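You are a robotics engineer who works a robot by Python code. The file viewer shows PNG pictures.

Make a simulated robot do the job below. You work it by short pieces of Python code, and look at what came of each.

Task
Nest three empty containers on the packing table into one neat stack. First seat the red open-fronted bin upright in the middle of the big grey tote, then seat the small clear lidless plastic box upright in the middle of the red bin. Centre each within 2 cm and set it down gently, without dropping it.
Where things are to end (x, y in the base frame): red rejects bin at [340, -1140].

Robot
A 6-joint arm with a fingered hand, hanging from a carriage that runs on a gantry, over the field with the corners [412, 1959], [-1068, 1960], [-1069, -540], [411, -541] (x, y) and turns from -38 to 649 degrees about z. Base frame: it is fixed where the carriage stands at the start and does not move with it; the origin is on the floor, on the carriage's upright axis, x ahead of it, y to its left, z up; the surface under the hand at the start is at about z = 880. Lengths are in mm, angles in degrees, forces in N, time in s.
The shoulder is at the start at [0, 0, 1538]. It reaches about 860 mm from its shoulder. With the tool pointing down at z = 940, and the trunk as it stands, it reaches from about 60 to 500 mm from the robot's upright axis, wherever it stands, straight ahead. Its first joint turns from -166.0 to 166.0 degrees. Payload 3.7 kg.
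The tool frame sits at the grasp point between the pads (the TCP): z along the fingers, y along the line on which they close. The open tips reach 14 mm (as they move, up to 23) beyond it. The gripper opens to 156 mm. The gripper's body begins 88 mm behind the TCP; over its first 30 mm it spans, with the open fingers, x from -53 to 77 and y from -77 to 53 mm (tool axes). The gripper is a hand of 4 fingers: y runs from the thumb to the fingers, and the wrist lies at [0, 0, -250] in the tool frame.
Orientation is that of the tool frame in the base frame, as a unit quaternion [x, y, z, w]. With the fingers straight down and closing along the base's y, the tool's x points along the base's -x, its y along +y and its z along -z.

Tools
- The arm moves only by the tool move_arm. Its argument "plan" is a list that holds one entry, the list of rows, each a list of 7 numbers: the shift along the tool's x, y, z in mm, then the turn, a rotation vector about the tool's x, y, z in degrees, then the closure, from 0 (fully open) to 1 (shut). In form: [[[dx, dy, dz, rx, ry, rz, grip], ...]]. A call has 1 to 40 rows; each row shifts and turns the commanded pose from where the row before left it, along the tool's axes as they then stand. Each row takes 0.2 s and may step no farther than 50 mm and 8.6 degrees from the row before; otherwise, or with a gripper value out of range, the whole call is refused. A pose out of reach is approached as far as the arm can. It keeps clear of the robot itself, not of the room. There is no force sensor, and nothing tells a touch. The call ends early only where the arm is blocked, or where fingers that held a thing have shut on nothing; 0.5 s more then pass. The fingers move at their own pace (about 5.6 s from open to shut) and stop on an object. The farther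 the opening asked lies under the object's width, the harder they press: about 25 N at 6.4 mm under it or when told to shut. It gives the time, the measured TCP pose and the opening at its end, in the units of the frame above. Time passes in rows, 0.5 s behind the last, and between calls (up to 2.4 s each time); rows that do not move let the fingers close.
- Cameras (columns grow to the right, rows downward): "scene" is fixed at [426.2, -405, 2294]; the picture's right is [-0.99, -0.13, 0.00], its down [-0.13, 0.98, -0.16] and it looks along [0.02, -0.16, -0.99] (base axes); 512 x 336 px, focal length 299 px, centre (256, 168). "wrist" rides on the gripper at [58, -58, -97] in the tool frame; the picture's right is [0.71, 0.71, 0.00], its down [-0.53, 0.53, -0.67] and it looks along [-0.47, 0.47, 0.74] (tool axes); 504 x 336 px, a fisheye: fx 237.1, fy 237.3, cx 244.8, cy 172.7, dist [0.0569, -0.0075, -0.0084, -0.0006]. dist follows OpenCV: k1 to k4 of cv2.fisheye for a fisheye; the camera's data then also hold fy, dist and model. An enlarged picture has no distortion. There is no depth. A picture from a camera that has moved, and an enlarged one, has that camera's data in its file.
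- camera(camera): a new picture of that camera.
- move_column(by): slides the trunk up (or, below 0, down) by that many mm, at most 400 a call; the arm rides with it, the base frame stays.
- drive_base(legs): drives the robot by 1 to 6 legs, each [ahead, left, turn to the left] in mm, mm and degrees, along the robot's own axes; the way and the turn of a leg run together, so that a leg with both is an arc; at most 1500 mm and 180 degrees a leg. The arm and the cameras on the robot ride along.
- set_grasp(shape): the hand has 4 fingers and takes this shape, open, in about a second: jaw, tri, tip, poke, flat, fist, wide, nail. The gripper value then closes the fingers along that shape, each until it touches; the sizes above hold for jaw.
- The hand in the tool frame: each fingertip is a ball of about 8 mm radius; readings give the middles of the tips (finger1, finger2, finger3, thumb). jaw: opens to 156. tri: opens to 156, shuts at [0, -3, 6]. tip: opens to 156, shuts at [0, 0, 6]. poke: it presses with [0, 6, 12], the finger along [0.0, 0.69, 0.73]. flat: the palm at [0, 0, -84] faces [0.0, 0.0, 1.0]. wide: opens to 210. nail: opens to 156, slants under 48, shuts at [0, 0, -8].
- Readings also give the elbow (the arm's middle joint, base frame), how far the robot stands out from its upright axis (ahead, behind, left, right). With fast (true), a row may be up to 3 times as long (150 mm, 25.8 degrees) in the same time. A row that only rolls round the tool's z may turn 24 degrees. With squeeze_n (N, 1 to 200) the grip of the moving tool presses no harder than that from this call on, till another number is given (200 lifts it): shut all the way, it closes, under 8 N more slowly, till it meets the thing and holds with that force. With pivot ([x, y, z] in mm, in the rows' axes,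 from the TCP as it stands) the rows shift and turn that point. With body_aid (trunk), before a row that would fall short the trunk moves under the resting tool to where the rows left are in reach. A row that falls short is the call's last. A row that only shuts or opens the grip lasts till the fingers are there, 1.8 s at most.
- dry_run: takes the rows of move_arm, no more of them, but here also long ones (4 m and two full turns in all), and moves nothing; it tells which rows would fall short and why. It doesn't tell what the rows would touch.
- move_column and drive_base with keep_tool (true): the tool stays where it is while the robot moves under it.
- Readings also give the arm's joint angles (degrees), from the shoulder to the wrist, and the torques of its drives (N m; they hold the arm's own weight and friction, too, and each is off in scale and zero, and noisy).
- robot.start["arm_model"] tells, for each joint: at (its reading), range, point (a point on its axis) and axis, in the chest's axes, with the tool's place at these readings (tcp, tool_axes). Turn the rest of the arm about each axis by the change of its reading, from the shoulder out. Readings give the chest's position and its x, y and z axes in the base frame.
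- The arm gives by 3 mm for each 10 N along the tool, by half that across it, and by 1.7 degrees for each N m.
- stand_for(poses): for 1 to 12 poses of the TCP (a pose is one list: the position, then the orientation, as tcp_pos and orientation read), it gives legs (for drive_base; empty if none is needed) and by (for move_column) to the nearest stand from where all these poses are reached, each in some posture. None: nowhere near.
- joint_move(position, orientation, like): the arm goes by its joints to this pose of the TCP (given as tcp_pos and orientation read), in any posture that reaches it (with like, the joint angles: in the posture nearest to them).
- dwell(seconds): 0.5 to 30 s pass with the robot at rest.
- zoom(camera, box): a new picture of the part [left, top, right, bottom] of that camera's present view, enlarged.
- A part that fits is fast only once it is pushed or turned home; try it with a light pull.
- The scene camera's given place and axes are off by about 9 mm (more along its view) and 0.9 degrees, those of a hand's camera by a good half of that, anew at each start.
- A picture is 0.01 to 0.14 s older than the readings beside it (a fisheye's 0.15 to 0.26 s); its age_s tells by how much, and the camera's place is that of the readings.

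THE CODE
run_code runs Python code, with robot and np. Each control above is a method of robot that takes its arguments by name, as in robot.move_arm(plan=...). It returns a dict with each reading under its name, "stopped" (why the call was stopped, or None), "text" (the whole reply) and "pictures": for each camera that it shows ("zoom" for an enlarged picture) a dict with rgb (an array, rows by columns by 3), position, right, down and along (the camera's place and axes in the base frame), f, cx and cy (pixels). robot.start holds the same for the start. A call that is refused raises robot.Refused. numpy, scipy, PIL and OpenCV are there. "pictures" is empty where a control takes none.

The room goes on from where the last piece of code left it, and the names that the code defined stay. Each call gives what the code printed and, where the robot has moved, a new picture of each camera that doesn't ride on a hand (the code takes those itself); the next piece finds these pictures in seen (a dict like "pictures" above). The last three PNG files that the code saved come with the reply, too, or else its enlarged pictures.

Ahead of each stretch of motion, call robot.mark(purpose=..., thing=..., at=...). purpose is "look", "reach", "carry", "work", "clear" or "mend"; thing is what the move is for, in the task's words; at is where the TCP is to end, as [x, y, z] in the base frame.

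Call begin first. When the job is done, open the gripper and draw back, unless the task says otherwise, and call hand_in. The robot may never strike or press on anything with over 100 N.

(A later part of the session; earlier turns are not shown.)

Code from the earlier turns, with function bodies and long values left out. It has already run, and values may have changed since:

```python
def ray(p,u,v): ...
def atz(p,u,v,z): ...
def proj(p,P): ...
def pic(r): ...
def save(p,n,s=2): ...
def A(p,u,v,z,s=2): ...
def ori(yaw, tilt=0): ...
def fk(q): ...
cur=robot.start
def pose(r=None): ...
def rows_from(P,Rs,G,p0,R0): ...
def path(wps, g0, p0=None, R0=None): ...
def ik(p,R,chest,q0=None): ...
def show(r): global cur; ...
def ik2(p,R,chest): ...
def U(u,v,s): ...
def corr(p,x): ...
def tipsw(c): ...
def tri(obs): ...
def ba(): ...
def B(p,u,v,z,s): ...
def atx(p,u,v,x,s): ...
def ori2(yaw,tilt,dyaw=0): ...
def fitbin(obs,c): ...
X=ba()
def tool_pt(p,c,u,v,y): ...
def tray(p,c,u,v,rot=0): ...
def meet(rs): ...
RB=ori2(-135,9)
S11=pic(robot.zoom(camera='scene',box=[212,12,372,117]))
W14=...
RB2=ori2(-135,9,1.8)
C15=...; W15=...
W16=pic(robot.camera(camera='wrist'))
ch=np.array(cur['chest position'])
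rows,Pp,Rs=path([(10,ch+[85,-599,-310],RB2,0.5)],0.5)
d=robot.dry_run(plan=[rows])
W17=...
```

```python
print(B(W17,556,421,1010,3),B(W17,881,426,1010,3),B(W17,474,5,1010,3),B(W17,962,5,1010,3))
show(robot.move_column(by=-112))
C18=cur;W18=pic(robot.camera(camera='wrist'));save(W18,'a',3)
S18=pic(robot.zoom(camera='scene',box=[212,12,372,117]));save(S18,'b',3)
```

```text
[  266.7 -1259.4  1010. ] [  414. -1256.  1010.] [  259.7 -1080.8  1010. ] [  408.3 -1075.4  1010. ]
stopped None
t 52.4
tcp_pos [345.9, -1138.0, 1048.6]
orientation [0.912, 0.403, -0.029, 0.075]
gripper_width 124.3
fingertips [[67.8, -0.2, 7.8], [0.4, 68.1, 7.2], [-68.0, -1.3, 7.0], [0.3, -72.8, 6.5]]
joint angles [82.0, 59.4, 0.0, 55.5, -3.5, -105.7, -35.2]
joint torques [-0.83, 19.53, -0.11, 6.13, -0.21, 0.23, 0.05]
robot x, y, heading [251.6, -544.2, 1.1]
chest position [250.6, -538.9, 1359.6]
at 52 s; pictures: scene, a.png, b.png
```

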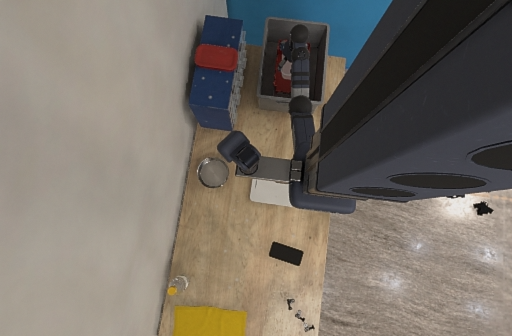

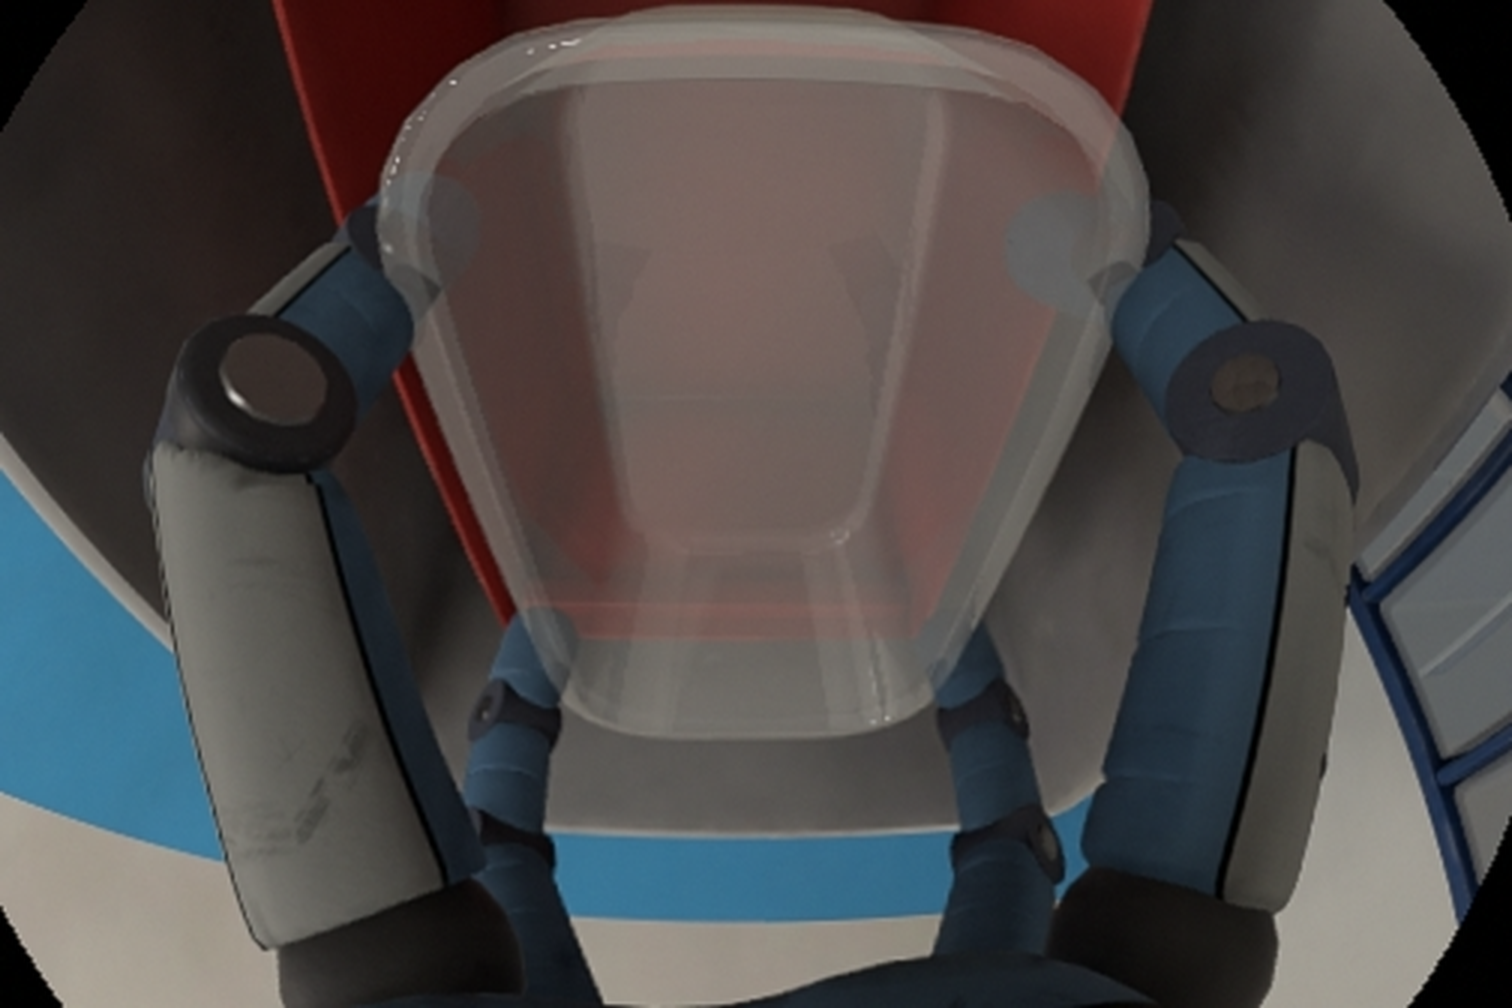

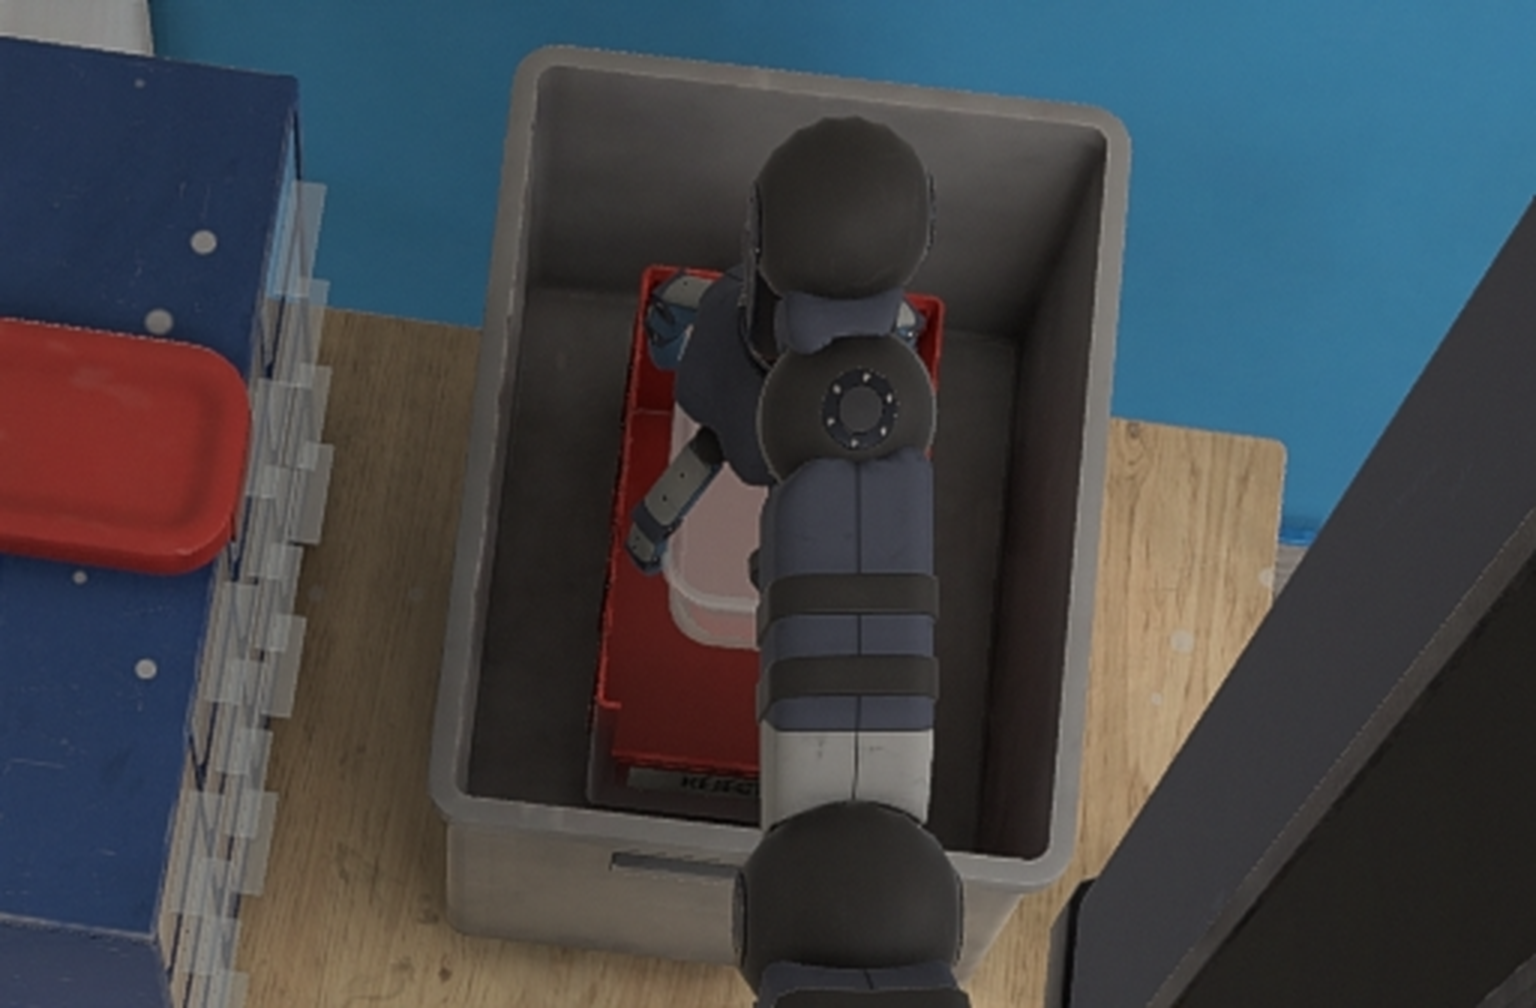

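```python
Lp=[B(W18,273,5,1010,3),B(W18,335,222,1010,3),B(W18,500,612,1010,3)];Rp=[B(W18,1153,5,1010,3),B(W18,1122,112,1010,3),B(W18,922,635,1010,3)]
print(Lp,Rp,'back',B(W18,730,640,1010,3))
fl=np.polyfit([p[1] for p in Lp],[p[0] for p in Lp],1);fr=np.polyfit([p[1] for p in Rp],[p[0] for p in Rp],1)
print('centre x',(np.polyval(fl,-1141)+np.polyval(fr,-1141))/2,'yaw',-np.degrees(fl[0]),-np.degrees(fr[0]))
print((pose()[1]*RB.inv()).as_rotvec(degrees=True))
print('box in hand at pick: ends',B(W15,760,25,940,3),B(W15,750,737,940,3),C15['tcp_pos'])
print('bin floor back edge z', [ (z,B(W18,740,398,z,3)[1],B(W17,740,271,z,3)[1],B(S11,760,422,z,3)[1]) for z in (885,890,895,900)])
```

```text
[array([  259.9, -1057.7,  1010. ]), array([  261., -1102.,  1010.]), array([  267. , -1243.8,  1010. ])] [array([  406.3, -1053.1,  1010. ]), array([  406.6, -1073.6,  1010. ]), array([  411.7, -1252.3,  1010. ])] back [  344.8 -1257.1  1010. ]
centre x 335.7485657468915 yaw 2.263233194808479 1.6027958153343467
[-0.2 -0.   2.7]
box in hand at pick: ends [ 675.1 -235.7  940. ] [ 681.3 -394.4  940. ] [679.7, -318.7, 924.6]
bin floor back edge z [(885, np.float64(-1257.3945480042457), np.float64(-1255.0519215039883), np.float64(-1255.0070780209537)), (890, np.float64(-1253.0088233342042), np.float64(-1252.0367300279672), np.float64(-1251.9971197263699)), (895, np.float64(-1248.6230986641624), np.float64(-1249.0215385519462), np.float64(-1248.9871614317863)), (900, np.float64(-1244.2373739941208), np.float64(-1246.006347075925), np.float64(-1245.9772031372022))]
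at 52 s; pictures: none, as the robot has not moved
```

```python
RB3=ori2(-135,9.1,1.9)
rows,Pp,Rs=path([(4,[335.8,-1143,1040],RB3,0.5)],0.5)
d=robot.dry_run(plan=[rows]);print(d['text'])
if 'every row' in d['text']:
    show(robot.move_arm(plan=[rows]))
    C19=cur;W19=pic(robot.camera(camera='wrist'));save(W19,'a',3)
    im=W19['rgb'].astype(float)
    for v in (2,10):
        m=np.where(im[v,:,0]>1.7*im[v,:,1]+15)[0];m=m[(m>50)&(m<460)]
        a=atz(corr(W19,X),m.min()-.5,v,1010);b=atz(corr(W19,X),m.max()+.5,v,1010);c=(a+b)/2;print(a,b,'centre at tcp y',c[0]+(c[1]-cur['tcp_pos'][1])*np.radians(1.9))
```

```text
every row is in reach
fingertips at the last pose, as now bent (base frame): [[382.0, -1094.0, 1024.0], [386.0, -1190.0, 1040.0], [288.0, -1191.0, 1039.0], [283.0, -1095.0, 1024.0]]
stopped None
t 53.7
tcp_pos [337.4, -1145.1, 1040.4]
orientation [0.914, 0.399, -0.028, 0.073]
gripper_width 124.3
fingertips [[67.8, -0.2, 7.8], [0.4, 68.1, 7.2], [-68.0, -1.3, 7.0], [0.3, -72.8, 6.5]]
joint angles [83.1, 59.9, 0.0, 52.5, -3.8, -103.4, -35.5]
joint torques [-0.23, 19.34, -0.36, 6.16, -0.12, 0.09, -0.01]
robot x, y, heading [251.6, -544.2, 1.1]
chest position [250.6, -538.9, 1359.6]
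[  260.7 -1061.   1010. ] [  405.8 -1053.4  1010. ] centre at tcp y 336.1848387650896
[  260.8 -1065.2  1010. ] [  406.1 -1057.7  1010. ] centre at tcp y 336.24180839373776
at 54 s; pictures: scene, a.png
```

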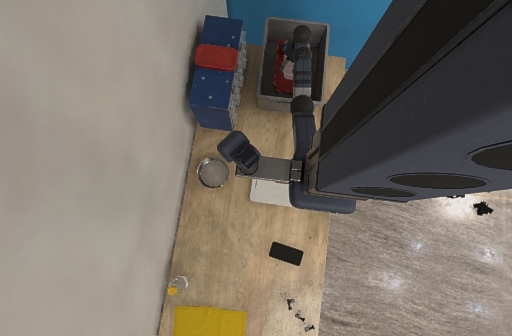

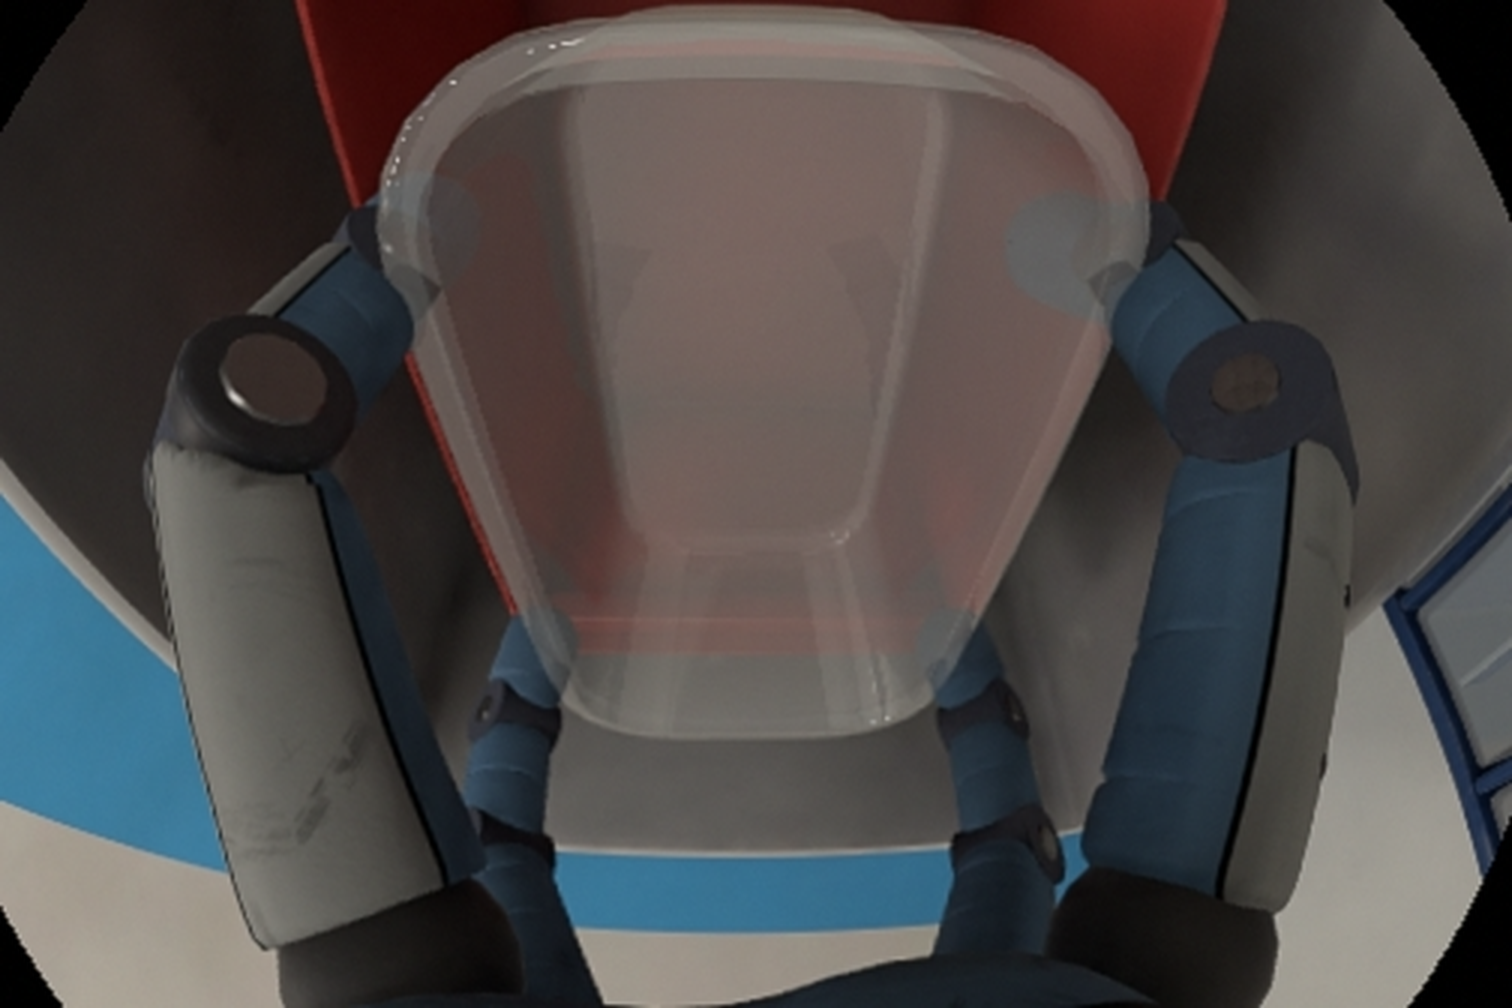

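```python
print(fk(cur['joint angles'])[2][3:]+cur['chest position']-np.array([0,0,88]))
show(robot.move_column(by=-88))
C20=cur;W20=pic(robot.camera(camera='wrist'));save(W20,'a',3)
S20=pic(robot.zoom(camera='scene',box=[212,12,372,117]));save(S20,'b',3)
```

```text
[[  288.   -847.8  1131.8]
 [  311.  -1037.7  1172.6]
 [  323.9 -1104.2  1200.5]
 [  324.1 -1115.2  1131.4]]
stopped None
t 55.4
tcp_pos [336.3, -1144.9, 953.7]
orientation [0.914, 0.399, -0.029, 0.075]
gripper_width 124.3
fingertips [[67.8, -0.2, 7.8], [0.4, 68.1, 7.2], [-68.0, -1.3, 7.0], [0.3, -72.8, 6.5]]
joint angles [83.1, 59.9, 0.0, 52.5, -3.8, -103.3, -35.5]
joint torques [0.48, 19.59, 0.14, 6.05, -0.17, 0.21, -0.03]
robot x, y, heading [251.6, -544.2, 1.1]
chest position [248.2, -540.0, 1270.1]
at 55 s; pictures: scene, a.png, b.png
```

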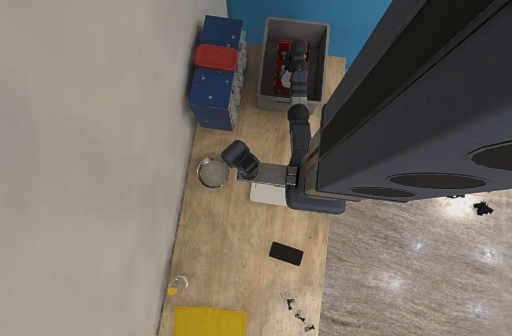

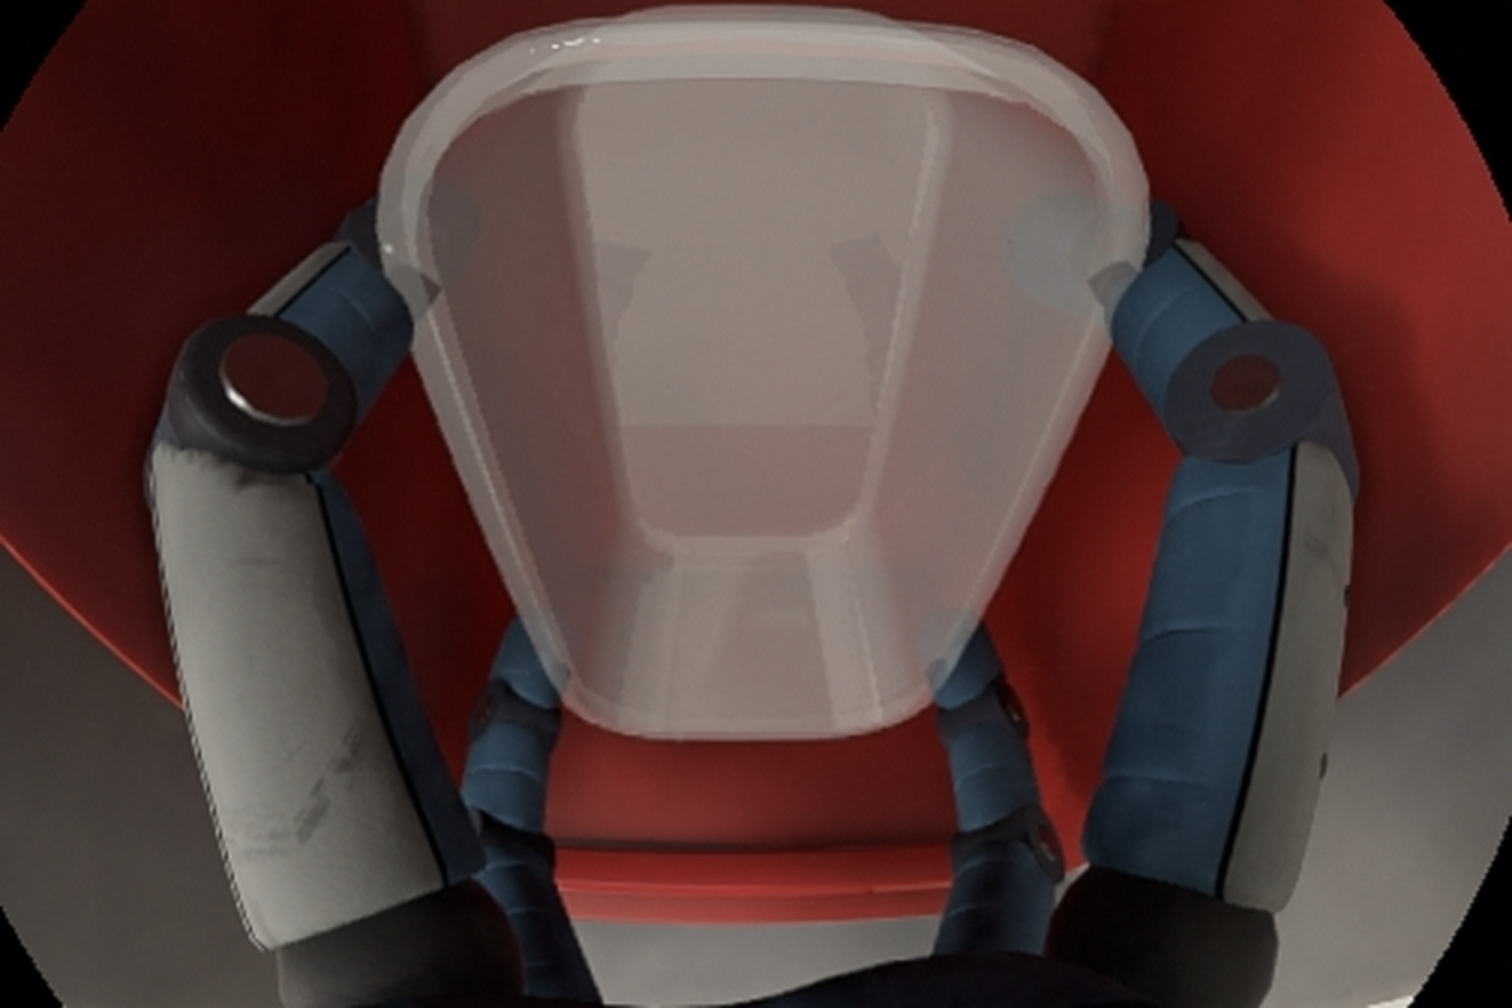

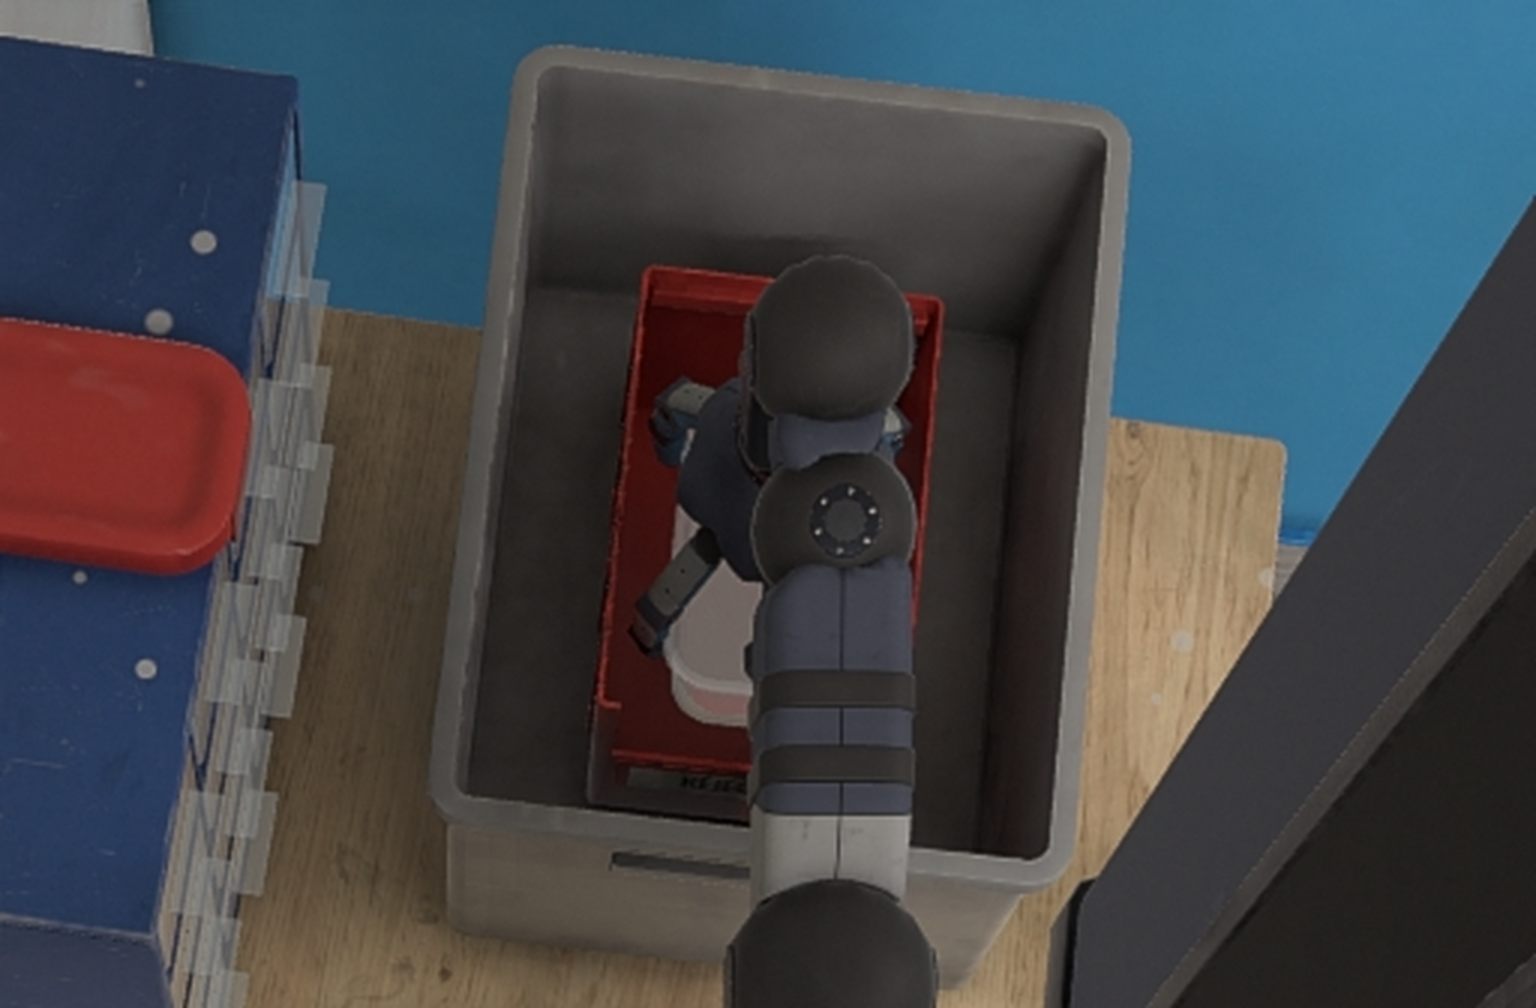

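```python
p0,R0=pose()
rows,Pp,Rs=path([(7,p0+[0,1,-18],R0,0.5)],0.5)
d=robot.dry_run(plan=[rows]);print(d['text'])
if 'every row' in d['text']:
    show(robot.move_arm(plan=[rows]))
    C21=cur;W21=pic(robot.camera(camera='wrist'));save(W21,'a',3)
    S21=pic(robot.zoom(camera='scene',box=[212,12,372,117]));save(S21,'b',3)
```

```text
every row is in reach
fingertips at the last pose, as now bent (base frame): [[382.0, -1094.0, 919.0], [386.0, -1189.0, 935.0], [288.0, -1191.0, 934.0], [283.0, -1094.0, 919.0]]
stopped None
t 57.6
tcp_pos [335.8, -1141.0, 933.9]
orientation [0.914, 0.398, -0.028, 0.075]
gripper_width 124.3
fingertips [[67.8, -0.2, 7.8], [0.4, 68.1, 7.2], [-68.0, -1.3, 7.0], [0.3, -72.8, 6.5]]
joint angles [83.2, 58.0, 0.0, 52.4, -4.1, -101.2, -35.2]
joint torques [-0.12, 17.97, -0.25, 6.15, -0.02, -0.29, -0.08]
robot x, y, heading [251.6, -544.2, 1.1]
chest position [248.2, -540.2, 1270.2]
at 58 s; pictures: scene, a.png, b.png
```

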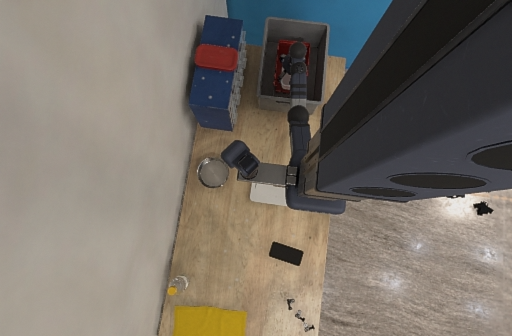

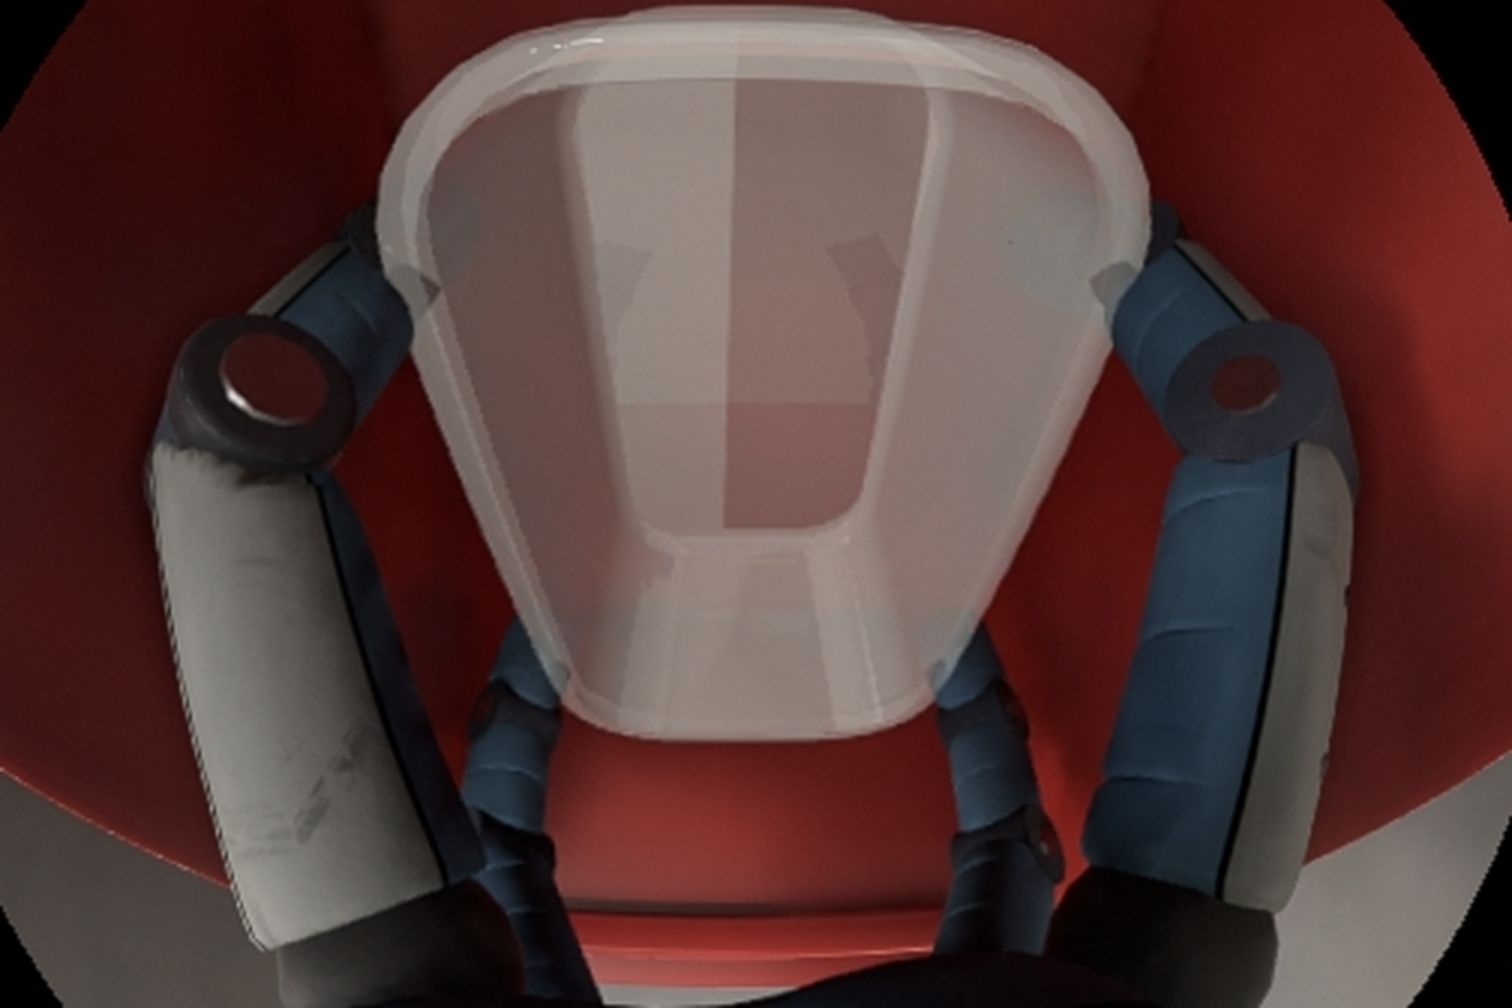

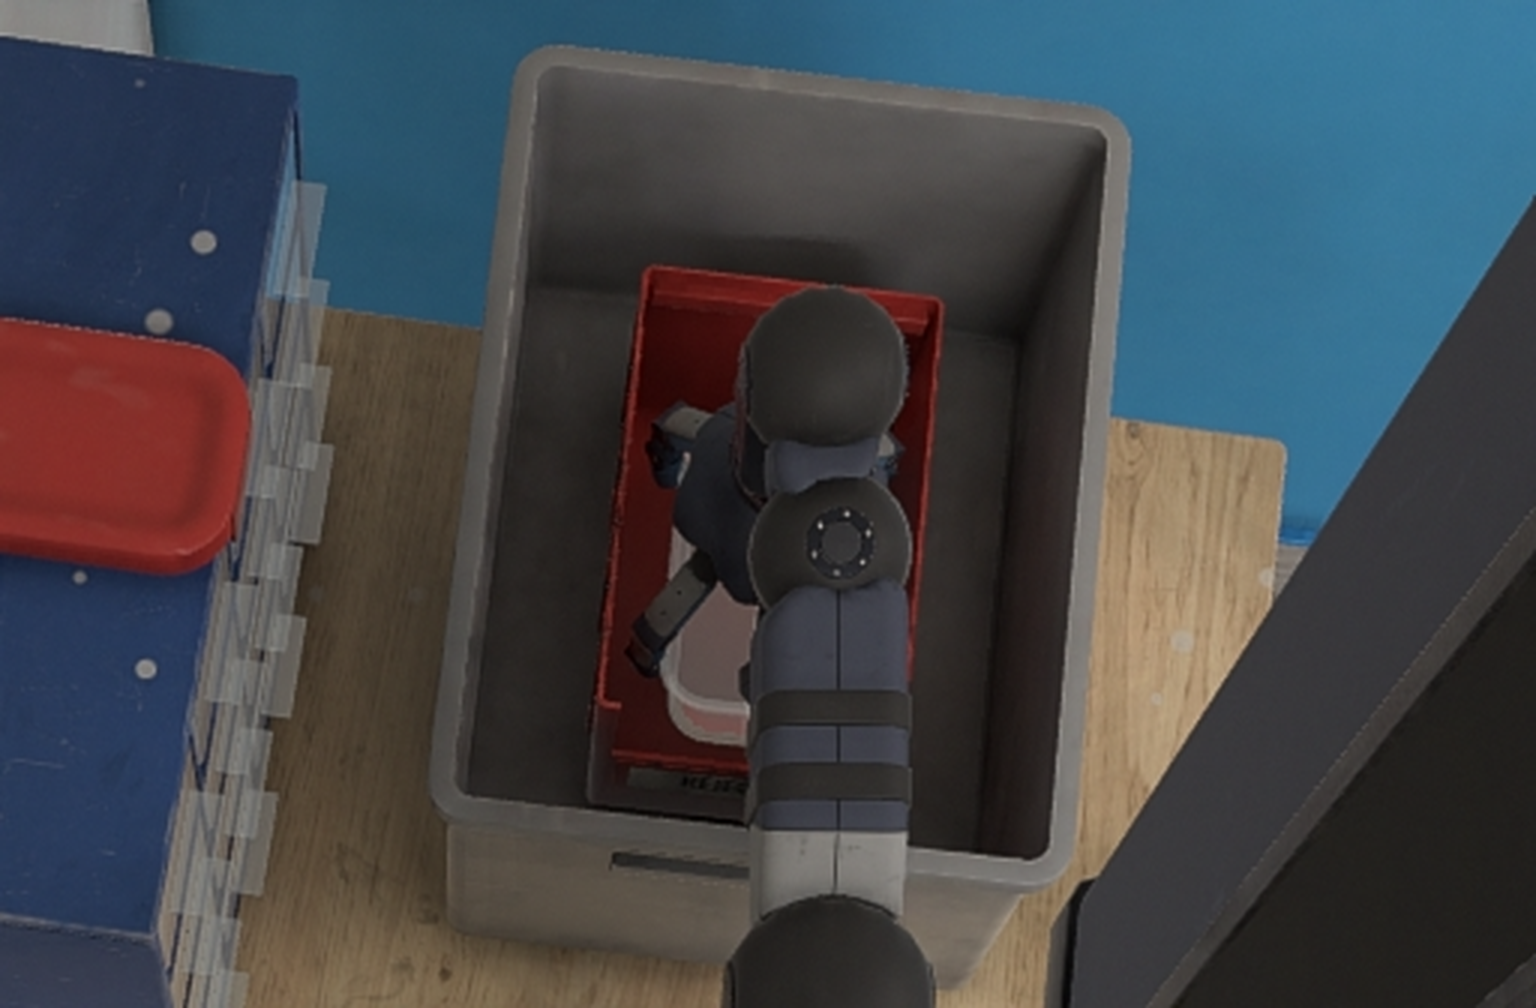

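```python
p0,R0=pose()
rows,Pp,Rs=path([(2,p0+[0,0,-2],R0,0.5)],0.5)
show(robot.move_arm(plan=[rows]))
W22=pic(robot.camera(camera='wrist'));save(W22,'c',3)
robot.mark(purpose='clear',thing='small clear lidless plastic box',at=[336,-1141,1130])
show(robot.move_arm(plan=[[[0,0,0,0,0,0,0.315]]]))
C23=cur;W23=pic(robot.camera(camera='wrist'));save(W23,'a',3)
S23=pic(robot.zoom(camera='scene',box=[212,12,372,117]));save(S23,'b',3)
```

```text
stopped None
t 58.0
tcp_pos [335.9, -1141.3, 933.7]
orientation [0.914, 0.398, -0.028, 0.075]
gripper_width 124.2
fingertips [[67.8, -0.2, 7.8], [0.4, 68.1, 7.2], [-68.0, -2.4, 5.6], [0.3, -72.8, 6.5]]
joint angles [83.2, 58.1, 0.0, 52.1, -4.0, -101.0, -35.3]
joint torques [-0.03, 16.71, -0.18, 4.92, -0.17, 0.1, -0.12]
robot x, y, heading [251.6, -544.2, 1.1]
chest position [248.2, -540.1, 1270.2]
stopped None
t 59.5
tcp_pos [336.0, -1141.0, 931.3]
orientation [0.914, 0.399, -0.029, 0.074]
gripper_width 144.8
fingertips [[81.1, 0.5, 6.2], [-0.3, 79.8, 6.8], [-80.4, 0.1, 6.3], [0.1, -81.3, 5.5]]
joint angles [83.1, 58.0, 0.0, 52.0, -4.6, -100.9, -34.8]
joint torques [0.14, 19.0, -0.63, 6.34, -0.13, 0.02, -0.03]
robot x, y, heading [251.6, -544.2, 1.1]
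chest position [248.2, -540.0, 1270.2]
at 59 s; pictures: scene, c.png, a.png, b.png
```

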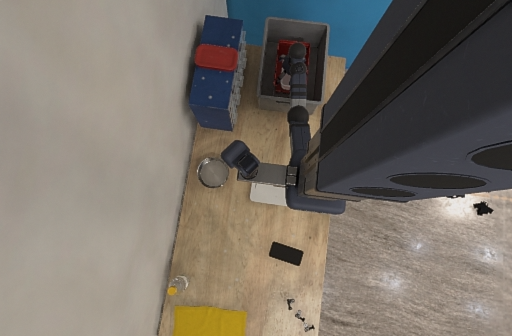

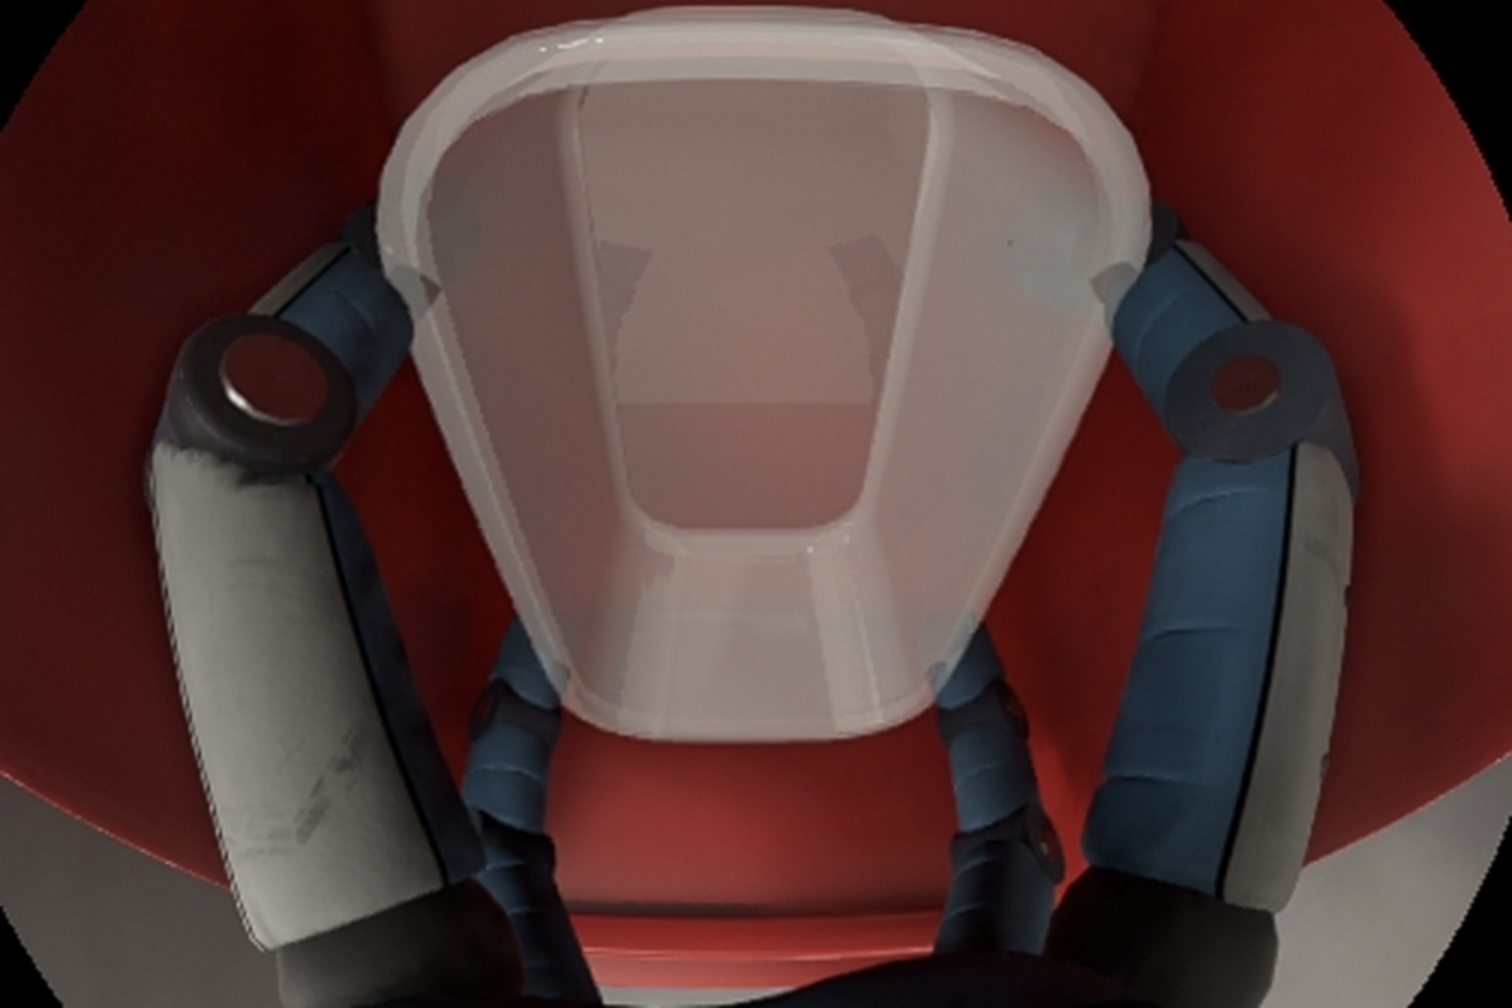

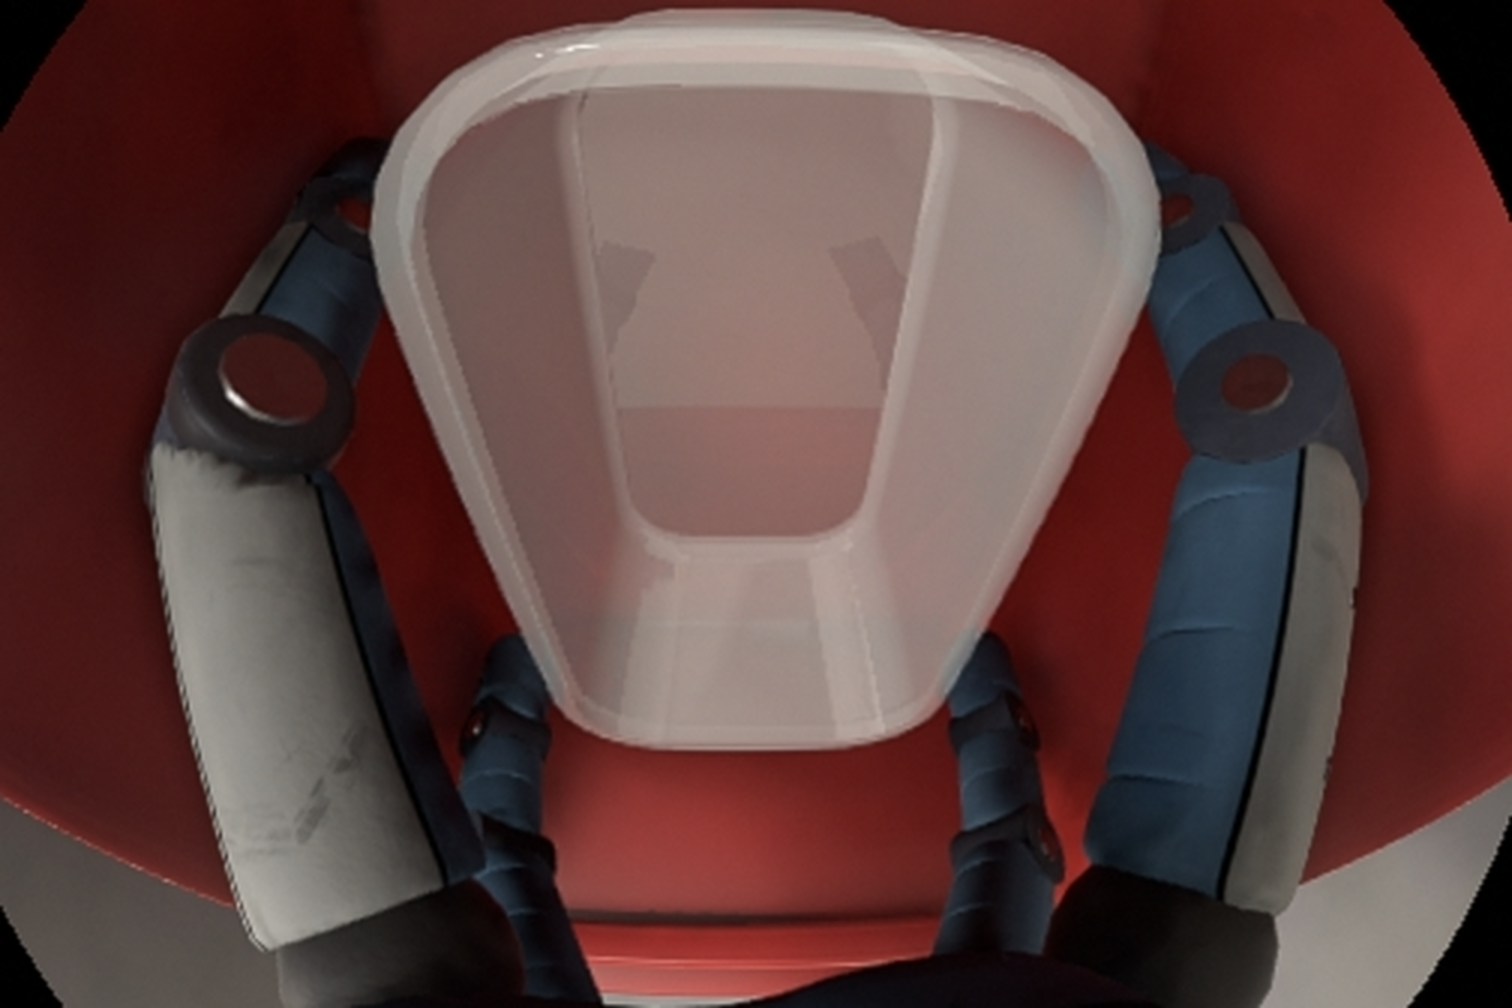

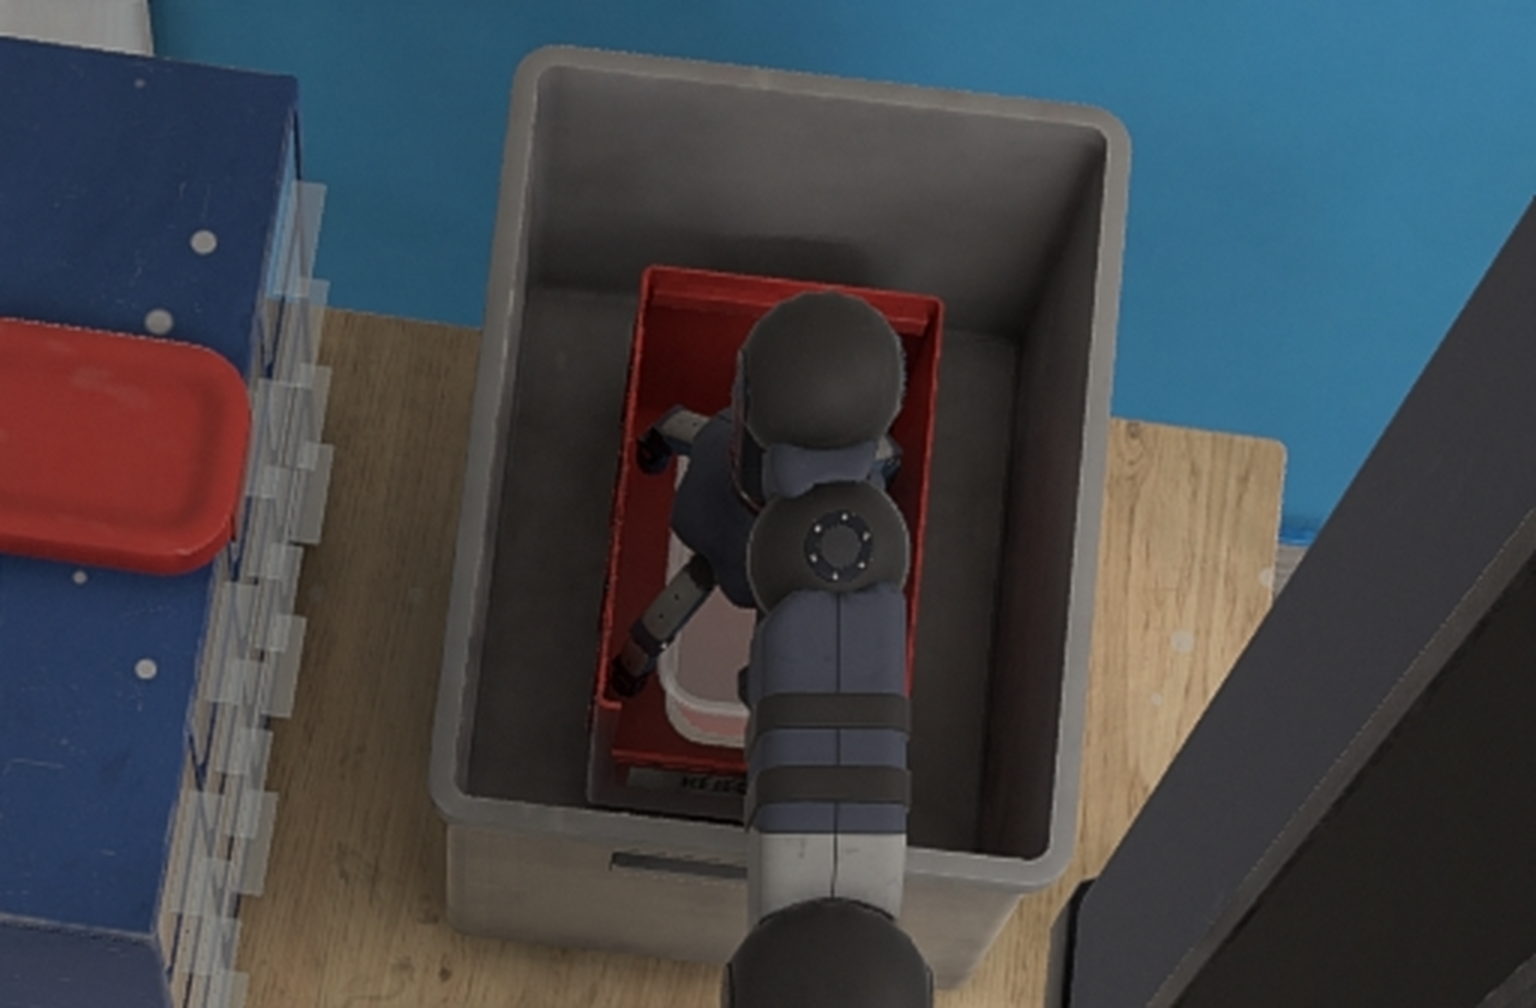

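```python
robot.mark(purpose='clear',thing='small clear lidless plastic box',at=[336,-1141,1191])
show(robot.move_column(by=260))
C24=cur;W24=pic(robot.camera(camera='wrist'));save(W24,'a',3)
S24=pic(robot.zoom(camera='scene',box=[212,12,372,117]));save(S24,'b',3)
```

```text
stopped None
t 62.9
tcp_pos [335.8, -1142.7, 1190.9]
orientation [0.914, 0.399, -0.029, 0.074]
gripper_width 144.7
fingertips [[80.4, -0.9, 6.2], [-0.3, 79.8, 6.8], [-80.4, 0.1, 6.3], [-0.8, -80.2, 5.6]]
joint angles [83.2, 58.0, 0.0, 51.9, -4.7, -100.8, -34.7]
joint torques [0.13, 19.56, -0.15, 6.25, 0.02, 0.1, -0.03]
robot x, y, heading [251.6, -544.2, 1.1]
chest position [249.9, -539.6, 1530.6]
at 63 s; pictures: scene, a.png, b.png
```

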